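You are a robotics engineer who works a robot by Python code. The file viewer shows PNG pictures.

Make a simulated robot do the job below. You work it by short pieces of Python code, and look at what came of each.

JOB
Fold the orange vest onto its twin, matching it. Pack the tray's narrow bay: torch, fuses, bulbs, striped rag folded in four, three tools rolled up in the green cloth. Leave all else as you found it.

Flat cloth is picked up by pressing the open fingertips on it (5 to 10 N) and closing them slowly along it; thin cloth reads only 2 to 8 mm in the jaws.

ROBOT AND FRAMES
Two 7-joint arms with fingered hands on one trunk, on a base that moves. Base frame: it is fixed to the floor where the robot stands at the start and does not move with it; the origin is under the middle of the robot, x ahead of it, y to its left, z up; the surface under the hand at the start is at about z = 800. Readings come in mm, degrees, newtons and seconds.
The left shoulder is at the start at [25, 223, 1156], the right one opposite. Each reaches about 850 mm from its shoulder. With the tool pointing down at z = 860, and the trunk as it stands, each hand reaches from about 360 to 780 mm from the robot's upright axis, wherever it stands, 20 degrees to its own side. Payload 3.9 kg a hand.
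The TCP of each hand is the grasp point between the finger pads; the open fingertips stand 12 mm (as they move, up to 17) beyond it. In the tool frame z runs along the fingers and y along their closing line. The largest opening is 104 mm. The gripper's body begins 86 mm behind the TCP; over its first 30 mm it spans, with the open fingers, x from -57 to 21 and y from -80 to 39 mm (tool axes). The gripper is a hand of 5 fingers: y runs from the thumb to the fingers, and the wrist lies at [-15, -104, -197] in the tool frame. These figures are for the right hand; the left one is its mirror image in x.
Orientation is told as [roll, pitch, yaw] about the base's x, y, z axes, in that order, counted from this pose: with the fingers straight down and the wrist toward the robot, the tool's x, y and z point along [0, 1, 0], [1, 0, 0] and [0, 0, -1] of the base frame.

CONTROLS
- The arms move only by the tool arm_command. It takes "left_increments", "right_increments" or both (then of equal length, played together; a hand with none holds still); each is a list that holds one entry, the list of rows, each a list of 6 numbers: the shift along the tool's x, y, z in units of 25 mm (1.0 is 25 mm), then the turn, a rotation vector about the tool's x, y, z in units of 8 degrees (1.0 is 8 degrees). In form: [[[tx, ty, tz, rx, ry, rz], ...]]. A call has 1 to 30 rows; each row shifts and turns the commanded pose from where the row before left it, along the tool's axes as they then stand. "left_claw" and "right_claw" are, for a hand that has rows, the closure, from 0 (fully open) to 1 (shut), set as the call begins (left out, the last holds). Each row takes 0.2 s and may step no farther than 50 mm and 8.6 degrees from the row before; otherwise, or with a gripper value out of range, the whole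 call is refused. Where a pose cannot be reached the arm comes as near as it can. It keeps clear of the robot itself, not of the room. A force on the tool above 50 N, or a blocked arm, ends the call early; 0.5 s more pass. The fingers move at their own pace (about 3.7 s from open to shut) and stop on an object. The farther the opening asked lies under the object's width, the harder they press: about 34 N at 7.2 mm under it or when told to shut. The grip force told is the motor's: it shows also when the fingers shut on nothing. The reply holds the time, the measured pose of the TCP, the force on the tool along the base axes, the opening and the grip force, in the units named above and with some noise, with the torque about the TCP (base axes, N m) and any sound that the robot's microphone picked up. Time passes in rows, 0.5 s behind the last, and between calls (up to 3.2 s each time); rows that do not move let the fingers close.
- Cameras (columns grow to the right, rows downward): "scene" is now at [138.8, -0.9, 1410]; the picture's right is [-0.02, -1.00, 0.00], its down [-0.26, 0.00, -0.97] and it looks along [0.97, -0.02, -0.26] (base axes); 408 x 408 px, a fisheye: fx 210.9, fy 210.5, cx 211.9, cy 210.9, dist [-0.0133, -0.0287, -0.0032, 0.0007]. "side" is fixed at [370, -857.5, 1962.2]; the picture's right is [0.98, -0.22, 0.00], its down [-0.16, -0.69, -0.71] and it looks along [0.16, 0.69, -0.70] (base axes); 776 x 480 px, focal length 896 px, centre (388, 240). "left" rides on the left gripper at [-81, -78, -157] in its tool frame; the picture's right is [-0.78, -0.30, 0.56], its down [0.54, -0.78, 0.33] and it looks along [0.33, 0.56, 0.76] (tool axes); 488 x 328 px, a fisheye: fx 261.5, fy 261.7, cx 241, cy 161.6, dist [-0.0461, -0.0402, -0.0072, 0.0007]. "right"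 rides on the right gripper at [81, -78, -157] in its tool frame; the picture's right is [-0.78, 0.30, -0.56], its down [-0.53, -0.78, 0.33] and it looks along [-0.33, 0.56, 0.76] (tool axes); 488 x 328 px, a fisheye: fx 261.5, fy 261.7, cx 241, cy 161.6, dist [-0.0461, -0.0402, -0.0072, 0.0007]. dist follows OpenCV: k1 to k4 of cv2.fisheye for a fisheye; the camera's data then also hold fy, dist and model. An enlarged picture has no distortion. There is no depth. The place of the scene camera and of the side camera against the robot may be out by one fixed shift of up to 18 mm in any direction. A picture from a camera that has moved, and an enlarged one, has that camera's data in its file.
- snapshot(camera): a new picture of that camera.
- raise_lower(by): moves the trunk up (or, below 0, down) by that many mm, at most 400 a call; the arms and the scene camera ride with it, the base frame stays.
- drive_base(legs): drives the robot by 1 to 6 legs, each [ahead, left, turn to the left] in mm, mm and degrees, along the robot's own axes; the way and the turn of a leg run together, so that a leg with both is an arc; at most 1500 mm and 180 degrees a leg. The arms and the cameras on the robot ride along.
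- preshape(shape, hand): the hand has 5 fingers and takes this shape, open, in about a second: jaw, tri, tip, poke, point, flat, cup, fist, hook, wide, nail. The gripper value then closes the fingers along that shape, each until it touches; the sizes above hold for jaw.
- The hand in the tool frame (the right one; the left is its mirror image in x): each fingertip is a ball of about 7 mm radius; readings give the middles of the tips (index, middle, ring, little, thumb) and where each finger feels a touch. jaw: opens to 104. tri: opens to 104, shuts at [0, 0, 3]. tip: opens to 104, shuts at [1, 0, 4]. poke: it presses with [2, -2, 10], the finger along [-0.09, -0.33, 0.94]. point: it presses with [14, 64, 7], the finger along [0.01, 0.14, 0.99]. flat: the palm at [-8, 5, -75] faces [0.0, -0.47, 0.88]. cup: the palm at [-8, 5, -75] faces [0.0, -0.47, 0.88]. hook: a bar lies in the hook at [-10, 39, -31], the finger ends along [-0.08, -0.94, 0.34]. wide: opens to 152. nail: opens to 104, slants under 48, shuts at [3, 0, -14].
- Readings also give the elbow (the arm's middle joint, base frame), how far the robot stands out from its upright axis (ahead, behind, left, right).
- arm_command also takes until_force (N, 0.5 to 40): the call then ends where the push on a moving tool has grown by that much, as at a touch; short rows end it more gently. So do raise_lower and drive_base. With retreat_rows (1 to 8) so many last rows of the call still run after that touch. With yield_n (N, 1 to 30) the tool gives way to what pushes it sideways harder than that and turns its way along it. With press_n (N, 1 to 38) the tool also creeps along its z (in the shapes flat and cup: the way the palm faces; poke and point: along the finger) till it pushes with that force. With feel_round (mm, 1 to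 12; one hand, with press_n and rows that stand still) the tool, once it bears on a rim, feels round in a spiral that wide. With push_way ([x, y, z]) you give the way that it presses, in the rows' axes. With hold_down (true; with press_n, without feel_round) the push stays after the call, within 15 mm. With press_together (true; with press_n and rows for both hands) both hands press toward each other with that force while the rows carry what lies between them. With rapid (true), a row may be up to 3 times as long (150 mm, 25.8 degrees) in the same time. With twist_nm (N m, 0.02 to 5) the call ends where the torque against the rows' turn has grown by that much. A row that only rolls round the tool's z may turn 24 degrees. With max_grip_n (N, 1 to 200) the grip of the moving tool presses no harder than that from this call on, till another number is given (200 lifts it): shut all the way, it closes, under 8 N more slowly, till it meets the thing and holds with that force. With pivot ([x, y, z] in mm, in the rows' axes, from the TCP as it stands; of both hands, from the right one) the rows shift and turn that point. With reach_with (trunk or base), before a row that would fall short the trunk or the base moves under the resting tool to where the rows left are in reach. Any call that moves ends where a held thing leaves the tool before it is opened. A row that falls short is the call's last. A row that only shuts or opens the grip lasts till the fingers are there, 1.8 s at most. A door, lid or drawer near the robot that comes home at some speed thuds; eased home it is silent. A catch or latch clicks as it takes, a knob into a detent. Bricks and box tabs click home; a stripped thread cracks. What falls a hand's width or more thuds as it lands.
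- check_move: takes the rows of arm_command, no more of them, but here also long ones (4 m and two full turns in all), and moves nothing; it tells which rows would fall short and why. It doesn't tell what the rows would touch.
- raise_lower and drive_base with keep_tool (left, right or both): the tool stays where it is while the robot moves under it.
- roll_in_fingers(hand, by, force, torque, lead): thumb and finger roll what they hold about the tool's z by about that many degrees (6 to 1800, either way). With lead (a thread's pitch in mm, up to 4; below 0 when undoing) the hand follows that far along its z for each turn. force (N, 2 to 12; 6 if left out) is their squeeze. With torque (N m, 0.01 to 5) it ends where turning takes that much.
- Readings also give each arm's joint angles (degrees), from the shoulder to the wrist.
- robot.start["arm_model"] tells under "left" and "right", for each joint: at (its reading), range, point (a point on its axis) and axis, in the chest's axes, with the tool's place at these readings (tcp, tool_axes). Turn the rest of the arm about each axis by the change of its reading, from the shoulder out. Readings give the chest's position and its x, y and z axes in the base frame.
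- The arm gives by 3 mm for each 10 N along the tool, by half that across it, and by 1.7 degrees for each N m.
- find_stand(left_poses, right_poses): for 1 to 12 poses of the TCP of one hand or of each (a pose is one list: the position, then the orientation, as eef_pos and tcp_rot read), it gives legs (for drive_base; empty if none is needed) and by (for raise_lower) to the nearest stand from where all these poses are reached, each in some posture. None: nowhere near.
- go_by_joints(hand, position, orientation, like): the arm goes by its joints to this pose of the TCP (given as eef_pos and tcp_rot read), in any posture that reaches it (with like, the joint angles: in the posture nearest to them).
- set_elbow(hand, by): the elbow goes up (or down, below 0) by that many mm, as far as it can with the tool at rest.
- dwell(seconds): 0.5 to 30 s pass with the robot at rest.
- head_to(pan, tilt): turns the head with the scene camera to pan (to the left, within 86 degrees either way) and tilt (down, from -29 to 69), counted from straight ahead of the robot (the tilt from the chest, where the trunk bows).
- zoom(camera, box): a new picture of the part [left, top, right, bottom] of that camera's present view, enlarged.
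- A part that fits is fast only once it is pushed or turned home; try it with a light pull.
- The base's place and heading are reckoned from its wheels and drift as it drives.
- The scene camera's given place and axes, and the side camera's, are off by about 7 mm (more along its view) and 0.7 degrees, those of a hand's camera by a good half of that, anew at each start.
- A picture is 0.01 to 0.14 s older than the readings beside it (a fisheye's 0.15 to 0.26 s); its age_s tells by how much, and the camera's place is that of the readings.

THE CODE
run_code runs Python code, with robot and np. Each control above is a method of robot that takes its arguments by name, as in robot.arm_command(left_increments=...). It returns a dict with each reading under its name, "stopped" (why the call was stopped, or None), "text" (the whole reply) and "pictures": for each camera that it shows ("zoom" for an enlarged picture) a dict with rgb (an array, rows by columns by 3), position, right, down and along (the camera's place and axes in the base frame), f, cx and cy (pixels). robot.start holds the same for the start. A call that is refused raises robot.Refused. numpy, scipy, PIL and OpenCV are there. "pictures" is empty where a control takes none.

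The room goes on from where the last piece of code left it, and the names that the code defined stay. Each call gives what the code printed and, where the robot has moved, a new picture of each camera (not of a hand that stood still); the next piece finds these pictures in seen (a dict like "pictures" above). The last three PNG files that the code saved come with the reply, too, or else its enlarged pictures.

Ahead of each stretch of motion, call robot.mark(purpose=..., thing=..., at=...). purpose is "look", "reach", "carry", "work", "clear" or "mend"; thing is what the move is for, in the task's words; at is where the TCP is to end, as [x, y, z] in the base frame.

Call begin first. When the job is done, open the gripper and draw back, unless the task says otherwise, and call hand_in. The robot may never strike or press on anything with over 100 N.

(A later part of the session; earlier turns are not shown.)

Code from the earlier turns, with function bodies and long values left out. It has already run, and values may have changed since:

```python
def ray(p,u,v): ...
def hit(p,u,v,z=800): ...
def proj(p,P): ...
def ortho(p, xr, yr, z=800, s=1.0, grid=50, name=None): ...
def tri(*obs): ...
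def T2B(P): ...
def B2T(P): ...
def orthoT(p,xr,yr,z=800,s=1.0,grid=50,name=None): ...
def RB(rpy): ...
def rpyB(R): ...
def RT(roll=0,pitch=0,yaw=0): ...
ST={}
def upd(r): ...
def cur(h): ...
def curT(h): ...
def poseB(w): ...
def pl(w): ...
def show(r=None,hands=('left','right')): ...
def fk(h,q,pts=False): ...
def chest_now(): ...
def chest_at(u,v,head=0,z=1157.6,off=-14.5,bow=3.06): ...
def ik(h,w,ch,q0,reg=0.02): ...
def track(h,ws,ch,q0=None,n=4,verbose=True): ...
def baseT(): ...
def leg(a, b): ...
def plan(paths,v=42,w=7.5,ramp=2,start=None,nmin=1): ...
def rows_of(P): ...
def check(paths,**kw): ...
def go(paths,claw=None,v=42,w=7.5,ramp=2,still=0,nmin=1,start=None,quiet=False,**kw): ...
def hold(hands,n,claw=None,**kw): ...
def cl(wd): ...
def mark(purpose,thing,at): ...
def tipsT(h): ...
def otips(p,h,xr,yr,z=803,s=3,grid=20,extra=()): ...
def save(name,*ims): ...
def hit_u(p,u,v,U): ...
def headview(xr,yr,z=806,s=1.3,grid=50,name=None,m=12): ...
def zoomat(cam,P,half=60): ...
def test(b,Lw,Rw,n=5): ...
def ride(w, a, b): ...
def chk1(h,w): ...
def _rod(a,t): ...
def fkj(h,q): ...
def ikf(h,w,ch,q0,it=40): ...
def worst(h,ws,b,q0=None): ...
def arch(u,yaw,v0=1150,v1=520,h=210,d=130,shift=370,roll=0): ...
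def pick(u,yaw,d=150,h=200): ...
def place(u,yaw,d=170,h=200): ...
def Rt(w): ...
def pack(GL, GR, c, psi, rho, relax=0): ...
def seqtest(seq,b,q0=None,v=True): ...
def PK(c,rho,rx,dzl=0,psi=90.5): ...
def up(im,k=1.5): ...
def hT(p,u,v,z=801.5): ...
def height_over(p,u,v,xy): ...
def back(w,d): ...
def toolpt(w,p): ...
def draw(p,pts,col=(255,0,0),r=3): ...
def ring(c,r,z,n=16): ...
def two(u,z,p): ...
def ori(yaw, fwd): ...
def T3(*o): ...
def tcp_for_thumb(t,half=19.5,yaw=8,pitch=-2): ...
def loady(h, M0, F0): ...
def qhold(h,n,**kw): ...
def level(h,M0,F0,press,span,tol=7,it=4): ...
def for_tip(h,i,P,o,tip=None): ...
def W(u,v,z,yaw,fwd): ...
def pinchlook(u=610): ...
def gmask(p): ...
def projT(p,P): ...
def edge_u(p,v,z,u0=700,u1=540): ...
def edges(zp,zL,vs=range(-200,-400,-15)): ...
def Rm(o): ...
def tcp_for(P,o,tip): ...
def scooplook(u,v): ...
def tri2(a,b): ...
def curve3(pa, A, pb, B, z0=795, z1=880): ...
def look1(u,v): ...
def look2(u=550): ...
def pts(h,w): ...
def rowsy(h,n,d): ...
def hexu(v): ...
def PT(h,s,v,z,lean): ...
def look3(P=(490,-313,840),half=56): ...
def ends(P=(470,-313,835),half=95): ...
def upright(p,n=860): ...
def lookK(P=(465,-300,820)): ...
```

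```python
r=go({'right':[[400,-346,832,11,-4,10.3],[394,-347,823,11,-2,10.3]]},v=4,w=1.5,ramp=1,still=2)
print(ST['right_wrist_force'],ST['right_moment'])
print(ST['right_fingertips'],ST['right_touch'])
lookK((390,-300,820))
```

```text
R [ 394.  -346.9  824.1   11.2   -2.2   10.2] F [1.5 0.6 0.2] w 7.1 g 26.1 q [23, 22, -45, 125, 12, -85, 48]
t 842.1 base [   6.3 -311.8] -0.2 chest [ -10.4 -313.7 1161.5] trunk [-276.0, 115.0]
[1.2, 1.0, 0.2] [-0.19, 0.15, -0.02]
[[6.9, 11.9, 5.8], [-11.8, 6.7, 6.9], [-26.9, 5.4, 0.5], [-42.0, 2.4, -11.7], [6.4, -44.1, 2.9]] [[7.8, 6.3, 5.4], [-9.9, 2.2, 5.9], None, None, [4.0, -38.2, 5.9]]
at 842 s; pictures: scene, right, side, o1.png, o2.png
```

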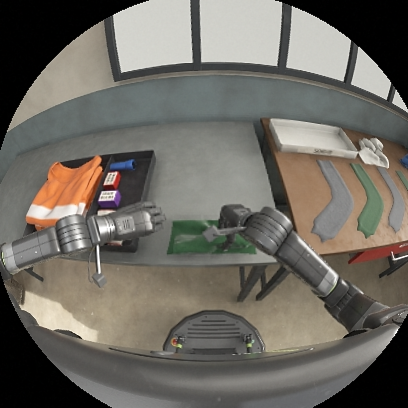

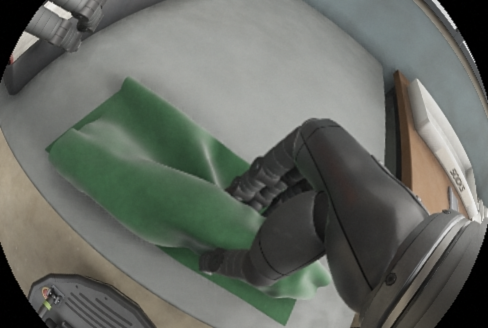

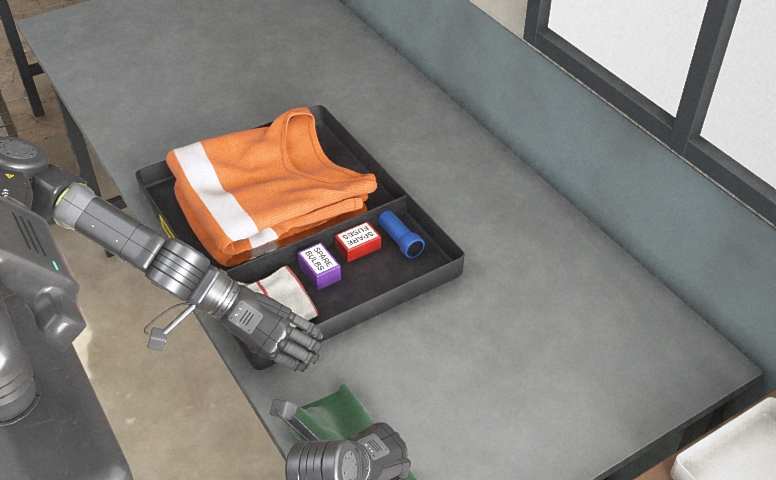

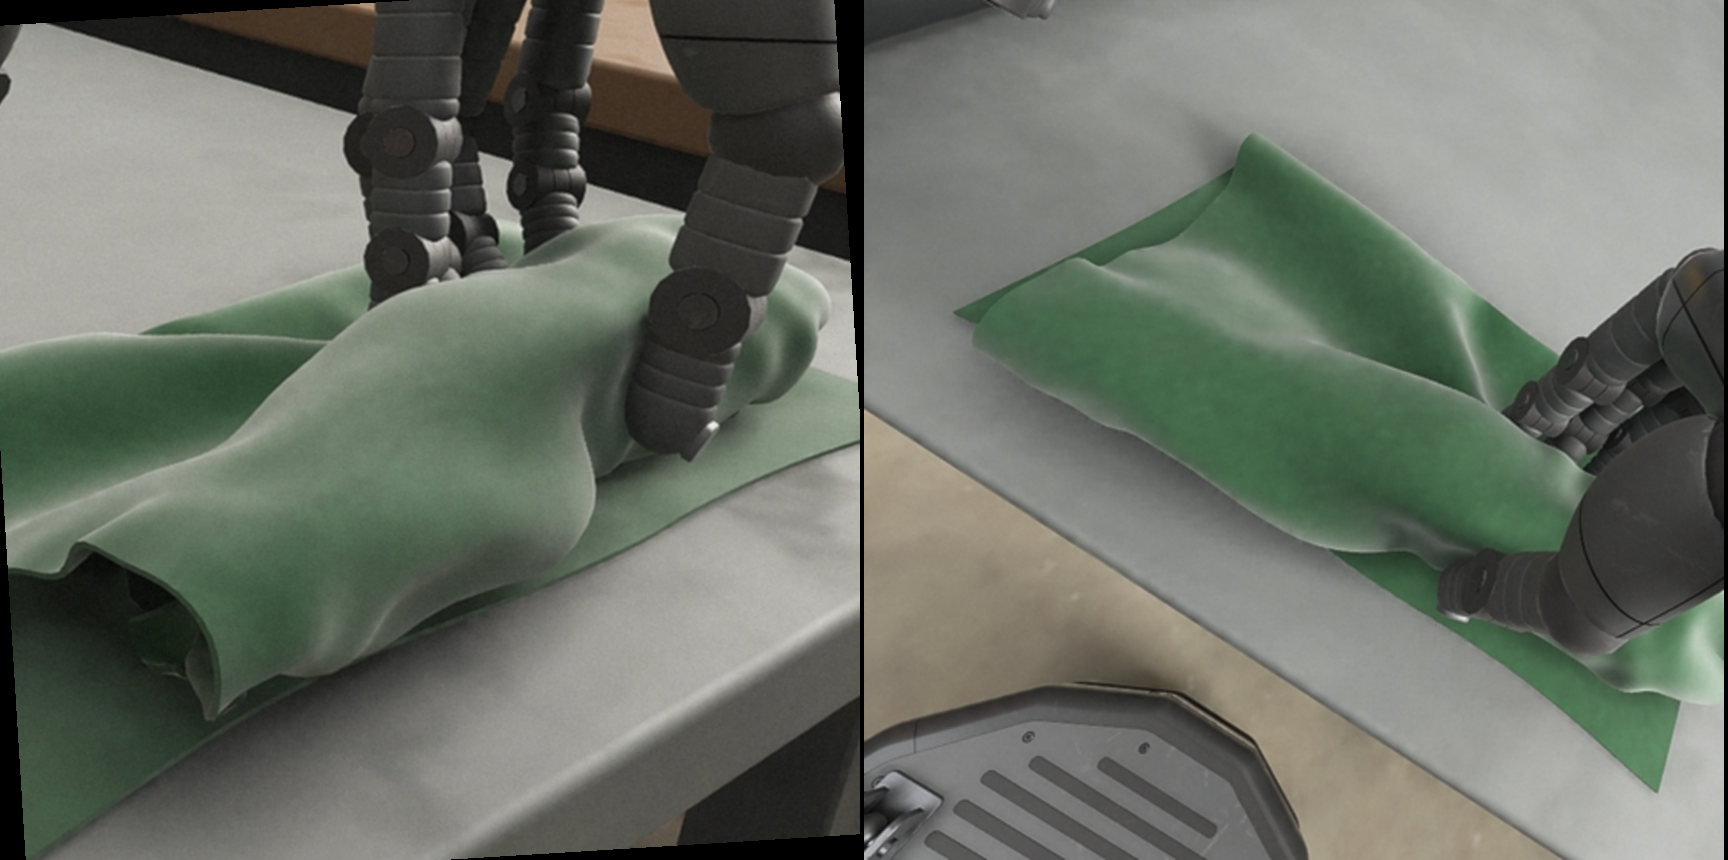

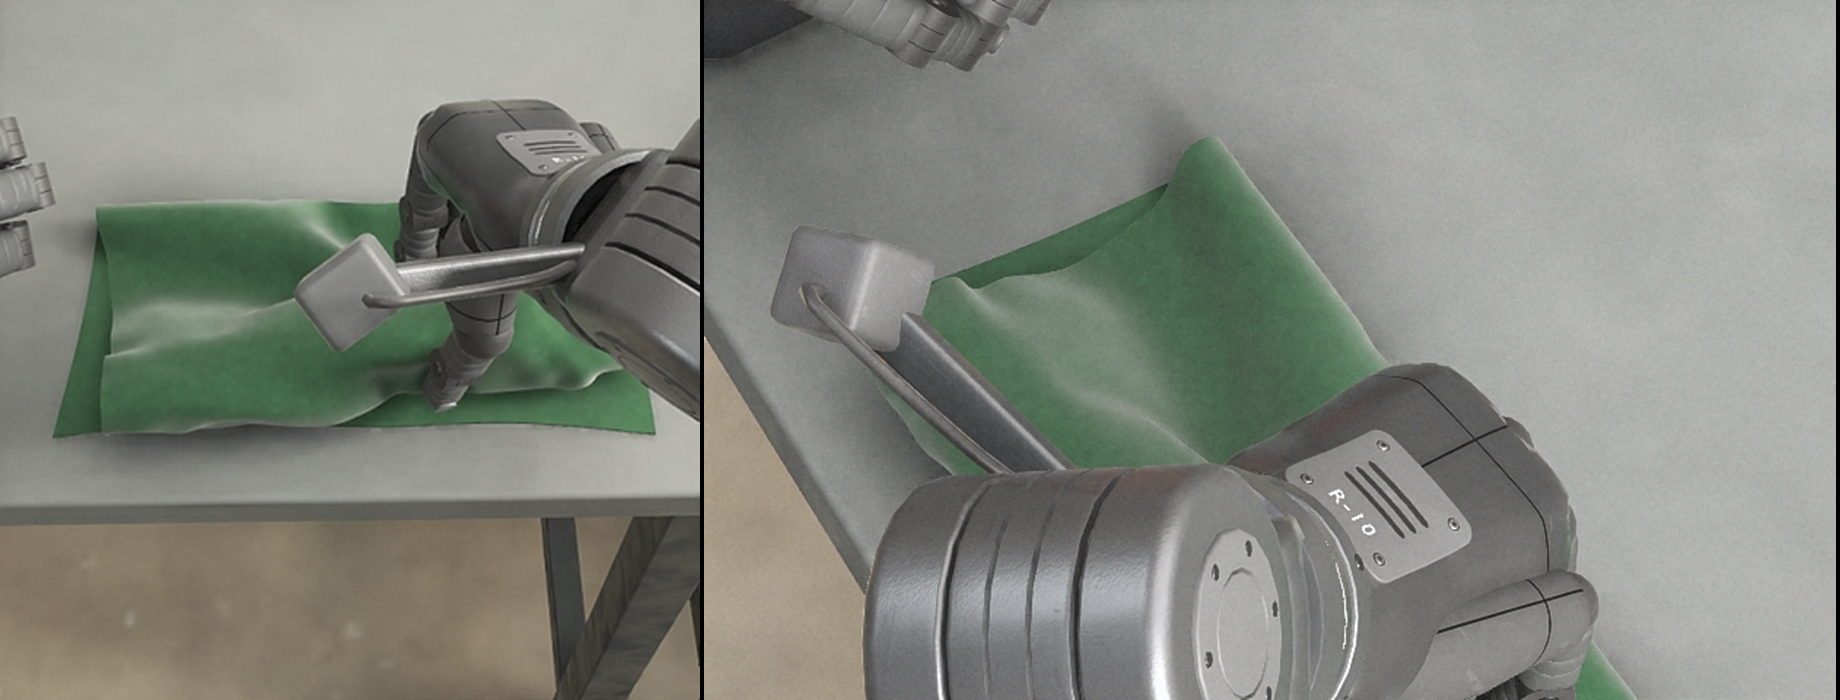

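```python
zl=zoomat('left',[372,-220,815],half=30)
im=upright(zl); im=np.clip(255*(im/255.)**0.55,0,255).astype(np.uint8)
zr=zoomat('right',[390,-290,815],half=150)
a=otips(zr,'right',(320,500),(-450,-180),z=815,s=3.5)
save('o1.png',im,a)
```

```text
at 842 s; pictures: o1.png
```

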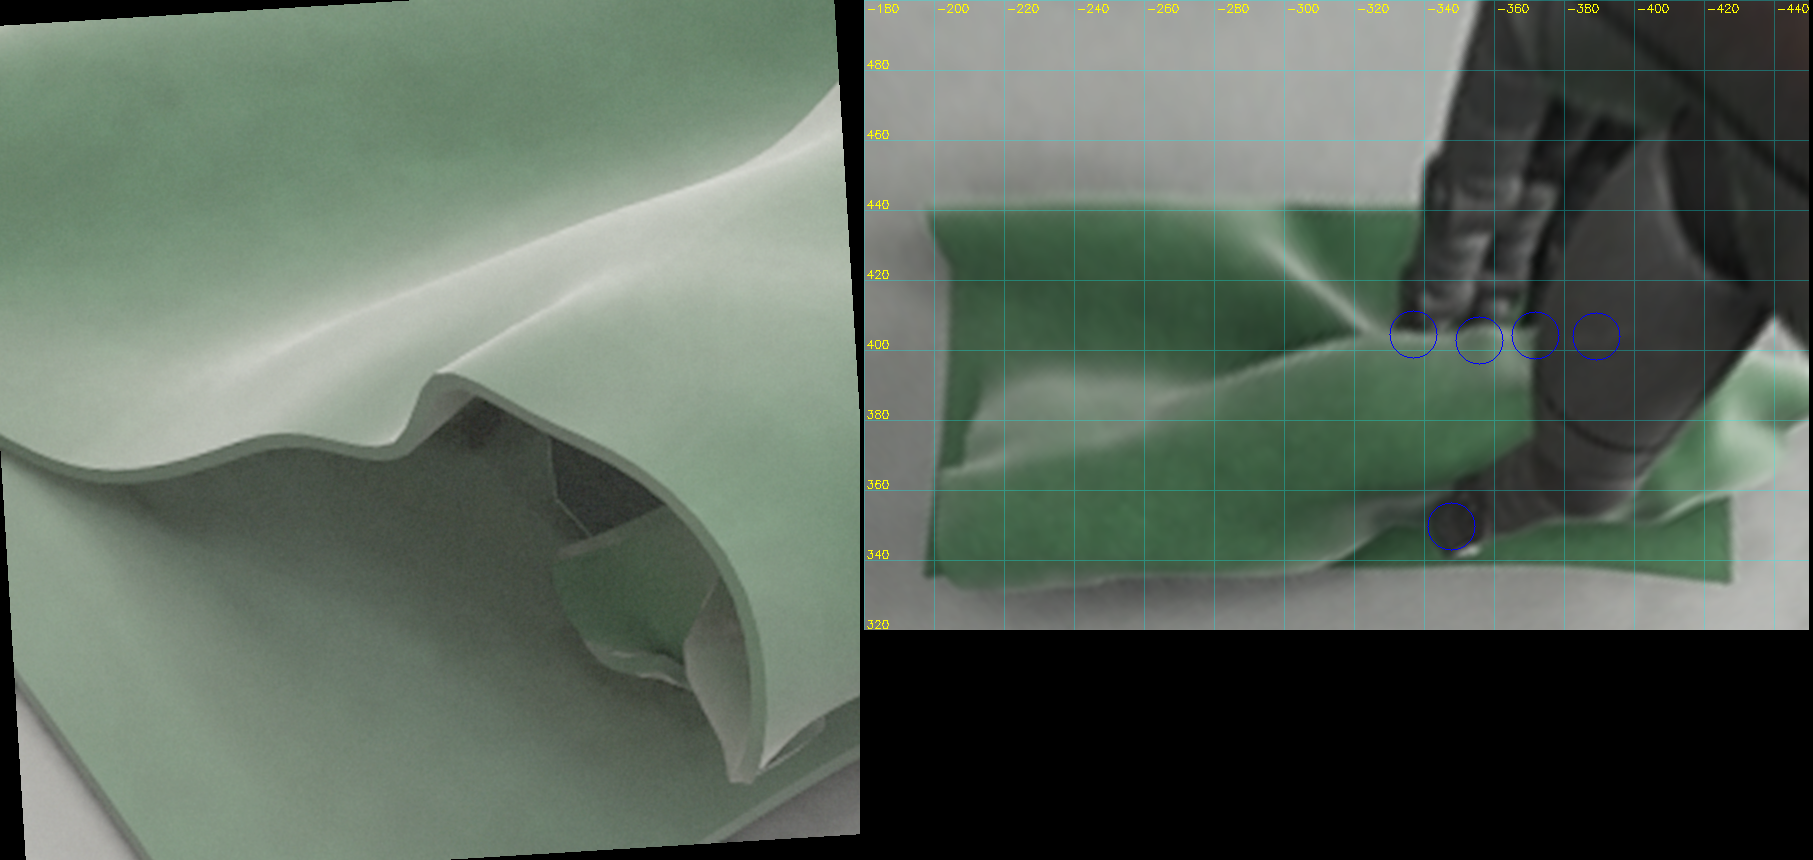

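```python
def unrot(p,x,y,n=860):
    zv=np.array([0,0,1.]); a=np.arctan2(np.dot(zv,p['right']),-np.dot(zv,p['down']))
    dx,dy=x-n/2,y-n/2; c,s=np.cos(a),np.sin(a)
    X=c*dx-s*dy; Y=s*dx+c*dy
    k=p['rgb'].shape[0]/n
    return (X+n/2)*k,(Y+n/2)*k
def onv(p,x,y,v):
    a=np.array(hT(p,x,y,800.)); o=B2T(p['position']); d=a-o
    return np.round(o+d*(v-o[1])/d[1],1)
for q in ((590,538),(556,497),(552,440),(480,405),(742,780),(440,372)):
    x,y=unrot(zl,*q); print(q,[onv(zl,x,y,v).tolist() for v in (-205,-225,-235)])
```

```text
(590, 538) [[337.0, -205.0, 832.0], [357.1, -225.0, 812.0], [367.2, -235.0, 801.9]]
(556, 497) [[340.1, -205.0, 833.0], [360.8, -225.0, 813.1], [371.2, -235.0, 803.2]]
(552, 440) [[340.9, -205.0, 836.7], [361.7, -225.0, 817.4], [372.1, -235.0, 807.8]]
(480, 405) [[347.4, -205.0, 835.4], [369.4, -225.0, 815.9], [380.4, -235.0, 806.1]]
(742, 780) [[323.2, -205.0, 824.0], [341.0, -225.0, 802.6], [349.9, -235.0, 791.9]]
(440, 372) [[351.3, -205.0, 835.6], [374.0, -225.0, 816.1], [385.3, -235.0, 806.4]]
at 842 s; pictures: none, as the robot has not moved
```

```python
r=go({'right':[[395,-347,828,11,-2,10.3],[425,-344,828,11,-1,9]]},v=4,w=1.5,ramp=1,still=2)
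print(ST['right_wrist_force'],ST['right_moment'])
lookK((405,-300,820))
```

```text
R [ 424.7 -344.1  827.3   10.8   -0.8    9.2] F [-0.1  0.1 -1.4] w 3.9 g 26.2 q [28, 20, -45, 119, 15, -86, 48]
t 844.7 base [   6.3 -311.8] -0.2 chest [ -10.1 -313.7 1161.3] trunk [-276.0, 115.0]
[-0.1, 0.1, -1.4] [-0.11, 0.1, 0.0]
at 845 s; pictures: scene, right, side, o1.png, o2.png
```

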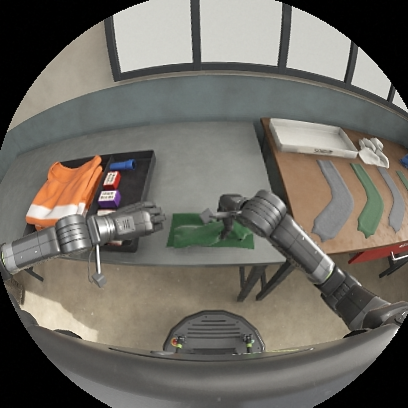

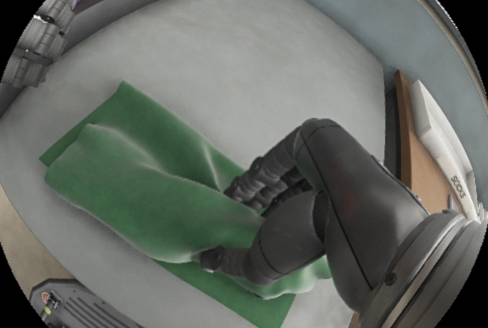

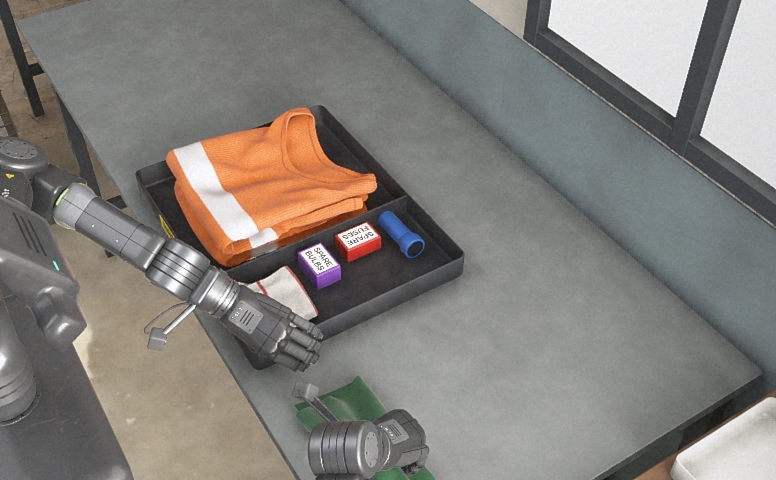

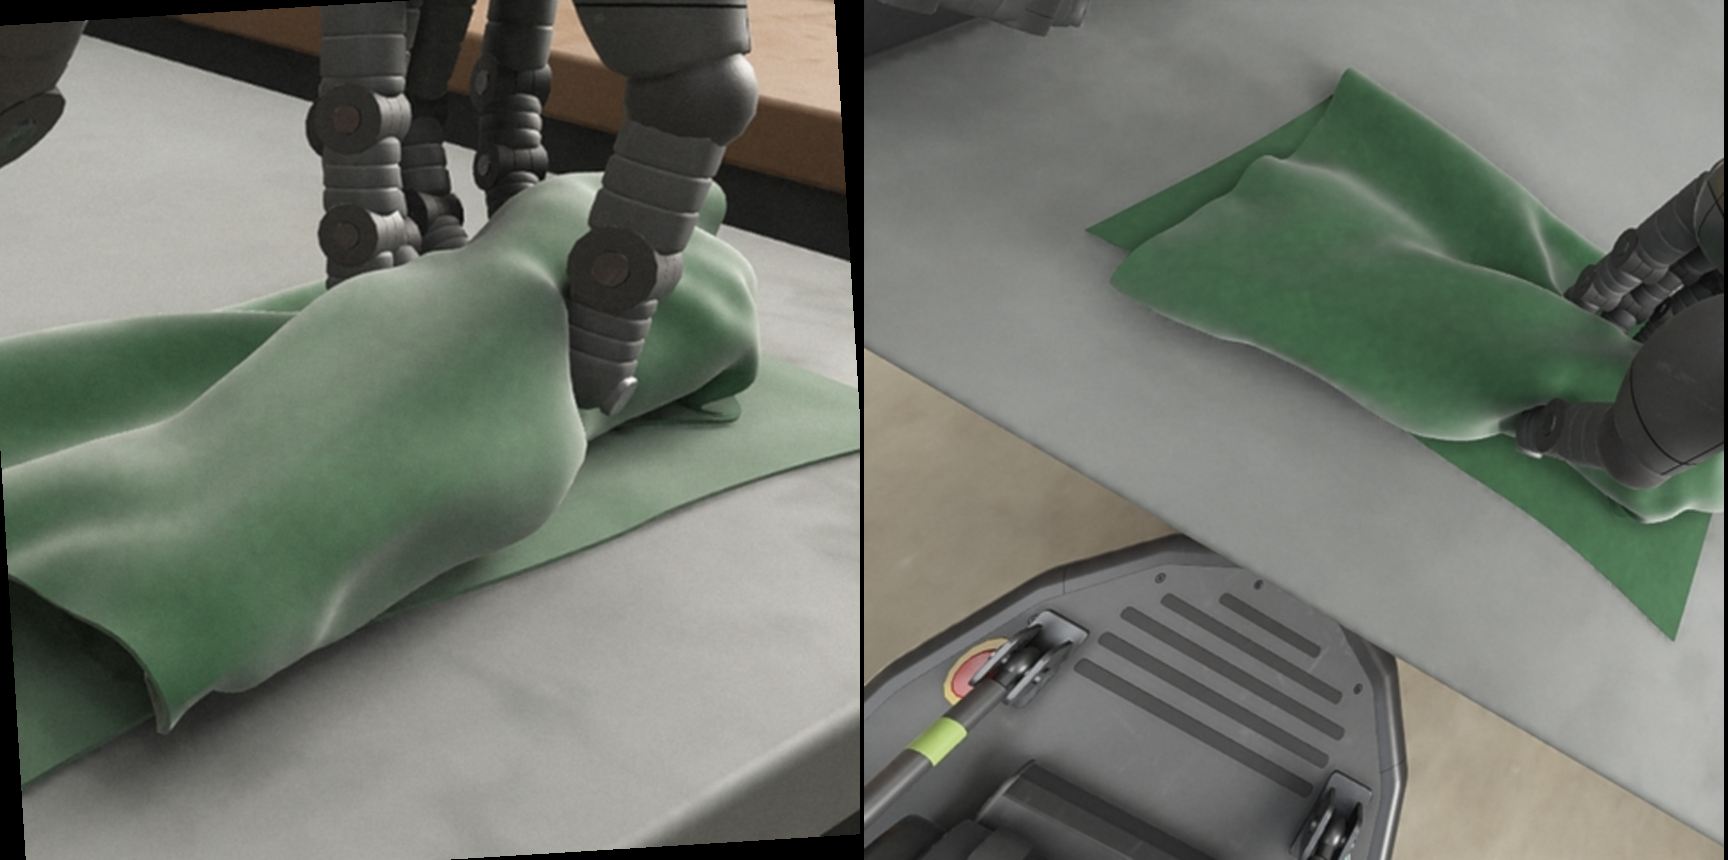

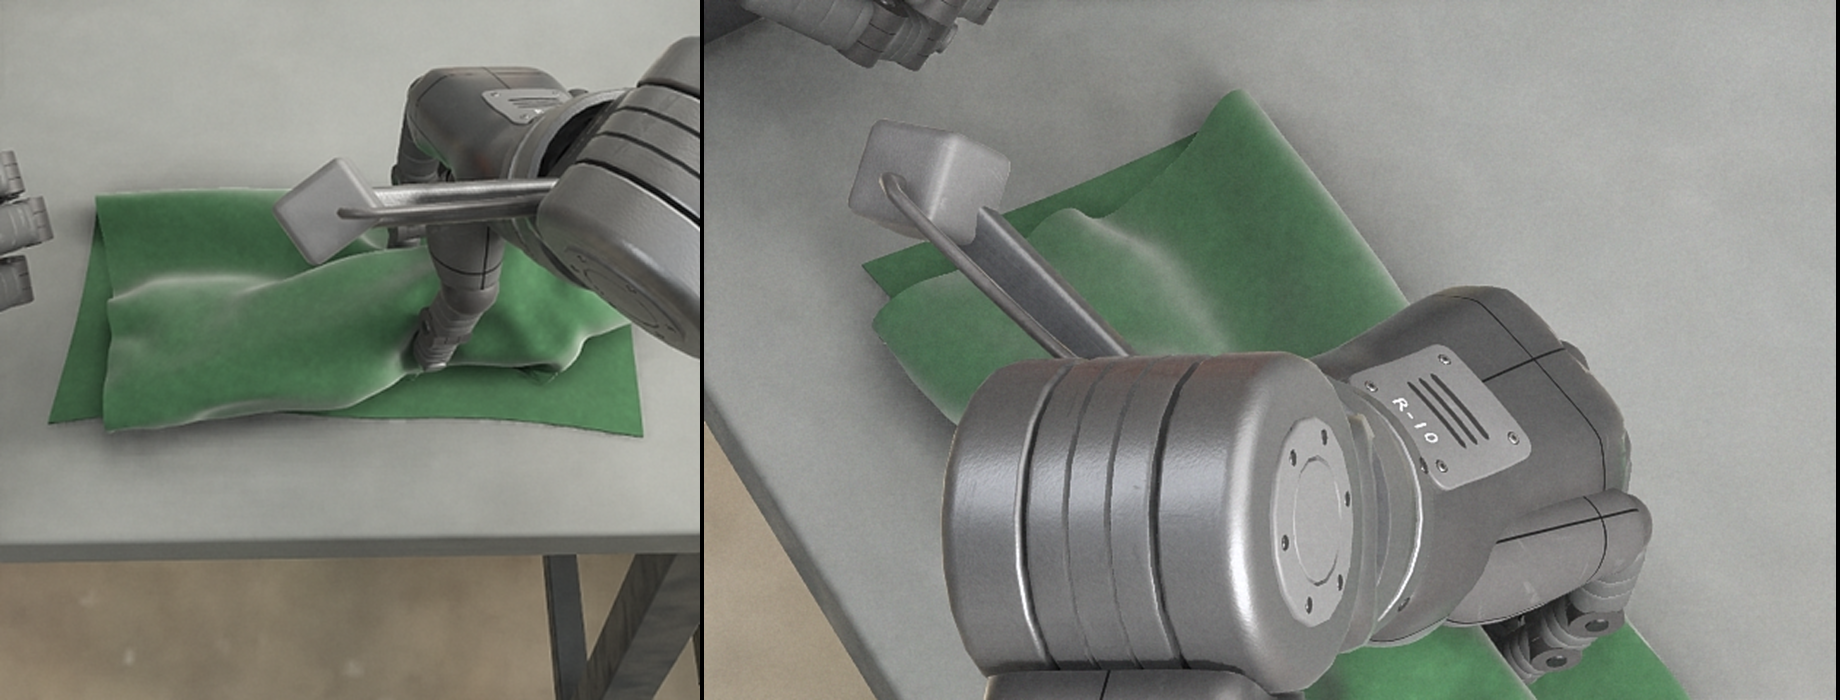

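```python
print(ST['right_fingertips'],ST['right_touch'],ST['right_mean force'])
print(np.round(tipsT('right'),1))
zl=zoomat('left',[385,-222,815],half=34)
im=upright(zl); im=np.clip(255*(im/255.)**0.5,0,255).astype(np.uint8)
zr=zoomat('right',[410,-290,815],half=150)
a=otips(zr,'right',(320,500),(-450,-180),z=815,s=3.5)
save('o1.png',im,a)
zp=zoomat('scene',[400,-313,812],half=50)
b=orthoT(zp,(320,500),(-450,-180),z=803,s=4,grid=20)
save('o2.png',b)
```

```text
[[7.6, 9.7, 5.7], [-11.8, 6.7, 6.9], [-27.0, 5.8, 0.2], [-42.0, 2.4, -11.7], [5.1, -41.7, 2.7]] [[7.7, 6.7, 4.8], [-11.6, 2.1, 6.6], None, None, [3.8, -36.8, 4.0]] [-0.14, 0.12, -1.51]
[[ 432.9 -334.1  823.3]
 [ 433.  -353.2  818.4]
 [ 434.7 -369.3  822.1]
 [ 433.9 -386.6  831. ]
 [ 382.6 -345.3  825. ]]
at 845 s; pictures: o1.png, o2.png
```

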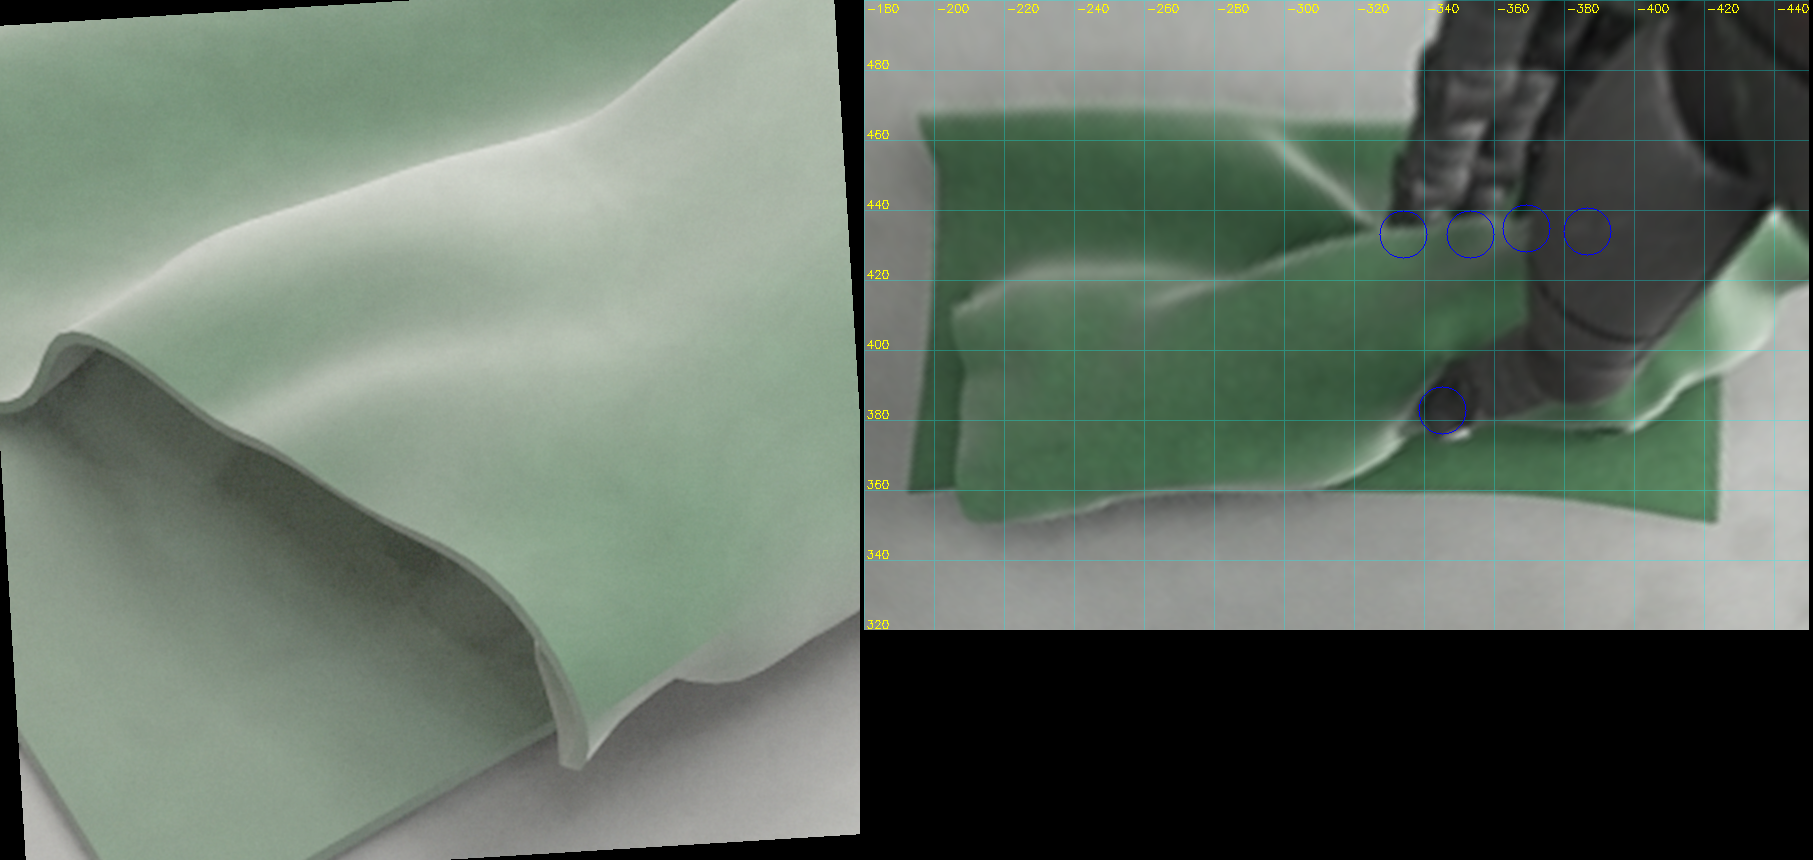

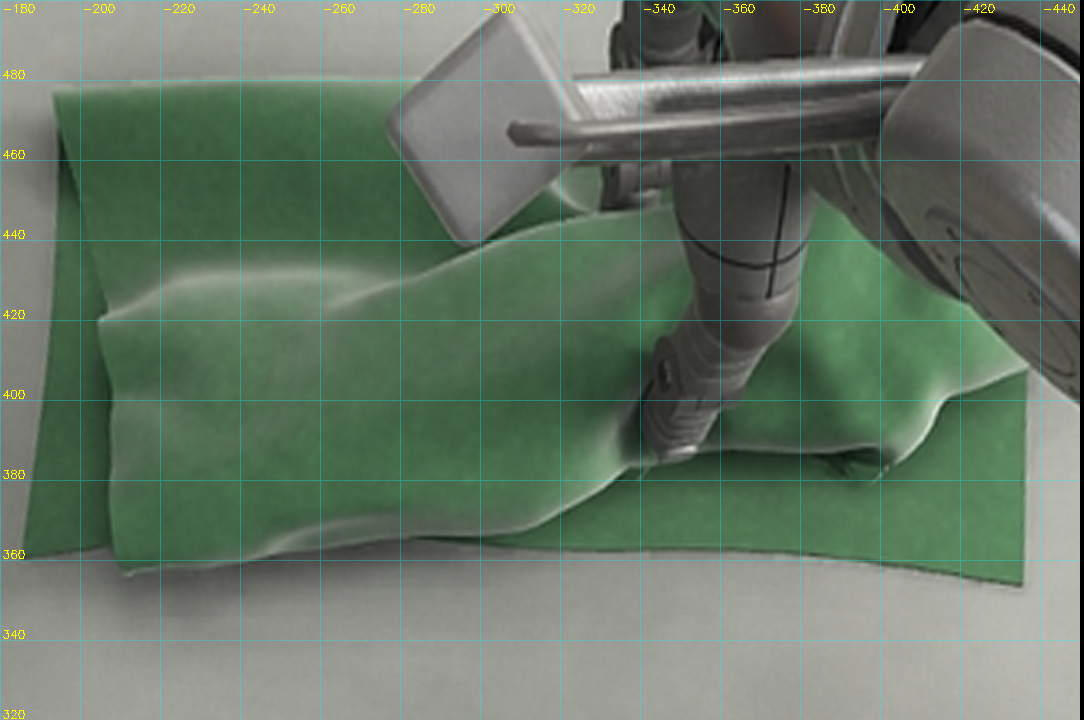

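```python
r=go({'right':[[425,-344,832,19,-1,9]]},claw={'right':1.0},max_grip_n=32,v=3,w=2,ramp=1,still=2)
print(ST['right_fingertips'],ST['right_touch'],ST['right_mean force'],ST['right_moment'])
lookK((405,-300,820))
```

```text
R [ 425.5 -344.1  833.6   19.    -1.1    9.1] F [1.1 0.3 1.9] w 1.2 g 32.0 q [25, 22, -40, 120, 21, -80, 48]
t 846.4 base [   6.3 -311.8] -0.2 chest [ -10.3 -313.7 1161.3] trunk [-276.0, 115.0]
[[6.6, 2.1, 4.2], [-9.9, -8.1, 0.1], [-26.8, -0.5, -2.9], [-42.6, 3.2, -11.6], [0.1, -19.5, 1.9]] [[8.6, 1.8, -9.7], None, None, None, [-0.5, -16.9, -1.5]] [0.7, 0.62, 1.67] [-0.17, 0.06, 0.04]
at 846 s; pictures: scene, right, side, o1.png, o2.png
```

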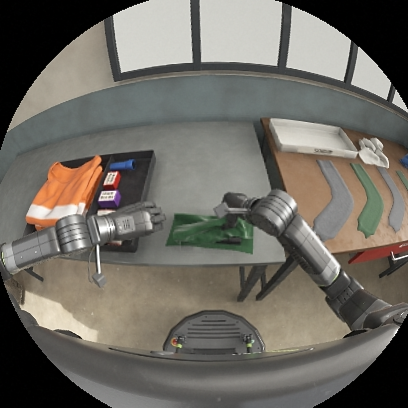

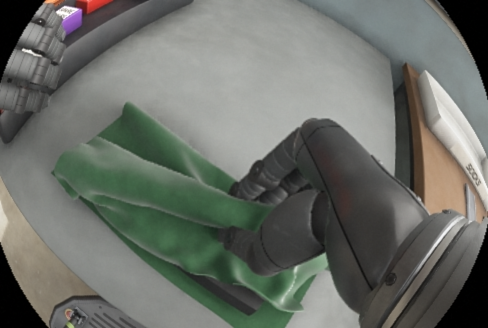

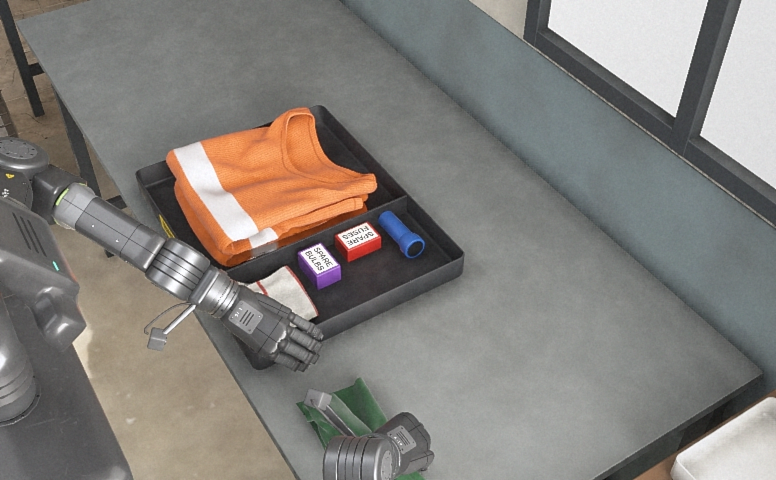

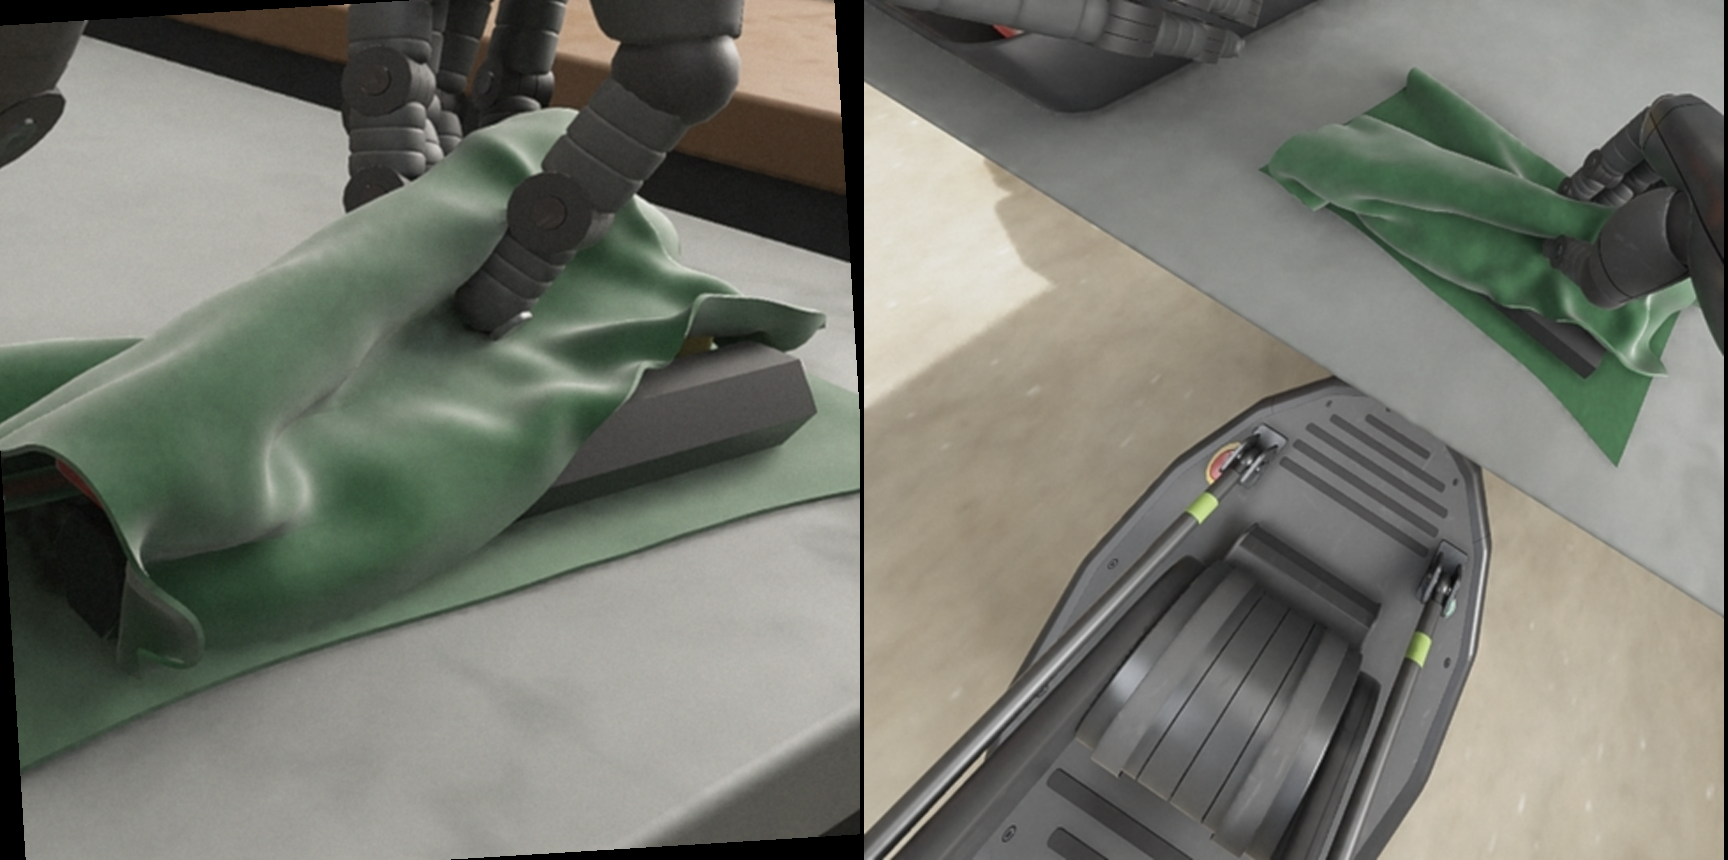

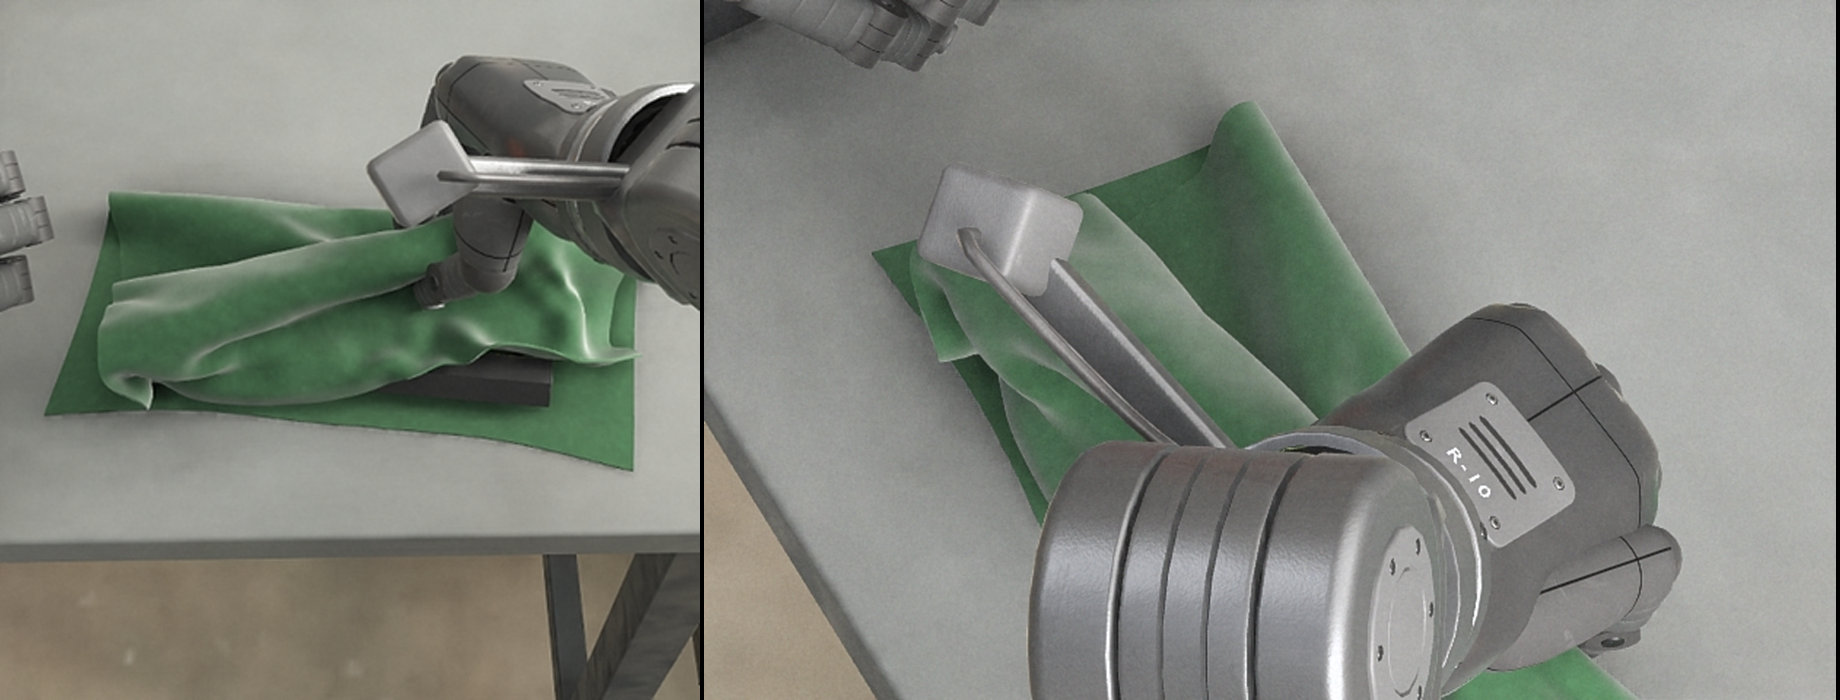

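```python
mark('mend','tools in the green cloth',[430,-345,870])
r=go({'right':[[425,-344,834,6,-1,9]]},claw={'right':cl(40)},v=3,w=2.6,ramp=0,still=2,max_grip_n=200)
r=go({'right':[[428,-346,880,0,0,9]]},v=14,w=3,ramp=1)
lookK((405,-310,820))
zr=zoomat('right',[410,-300,815],half=130)
a=otips(zr,'right',(320,500),(-460,-170),z=822,s=4)
save('o3.png',a)
```

```text
R [ 424.8 -344.5  834.     6.2   -1.1    8.9] F [0.3 0.7 2.5] w 25.5 g 0.6 q [30, 18, -47, 120, 12, -91, 47]
t 848.7 base [   6.3 -311.8] -0.2 chest [ -10.2 -313.6 1161.3] trunk [-276.0, 115.0]
R [ 428.3 -346.1  878.9    0.1    0.     8.9] F [-0.   0.2  0.4] w 40.7 g 0.0 q [38, 14, -48, 120, 12, -104, 45]
t 850.2 base [   6.3 -311.8] -0.2 chest [ -10.  -313.4 1161.3] trunk [-276.0, 115.0]
at 850 s; pictures: scene, right, side, o1.png, o2.png, o3.png
```

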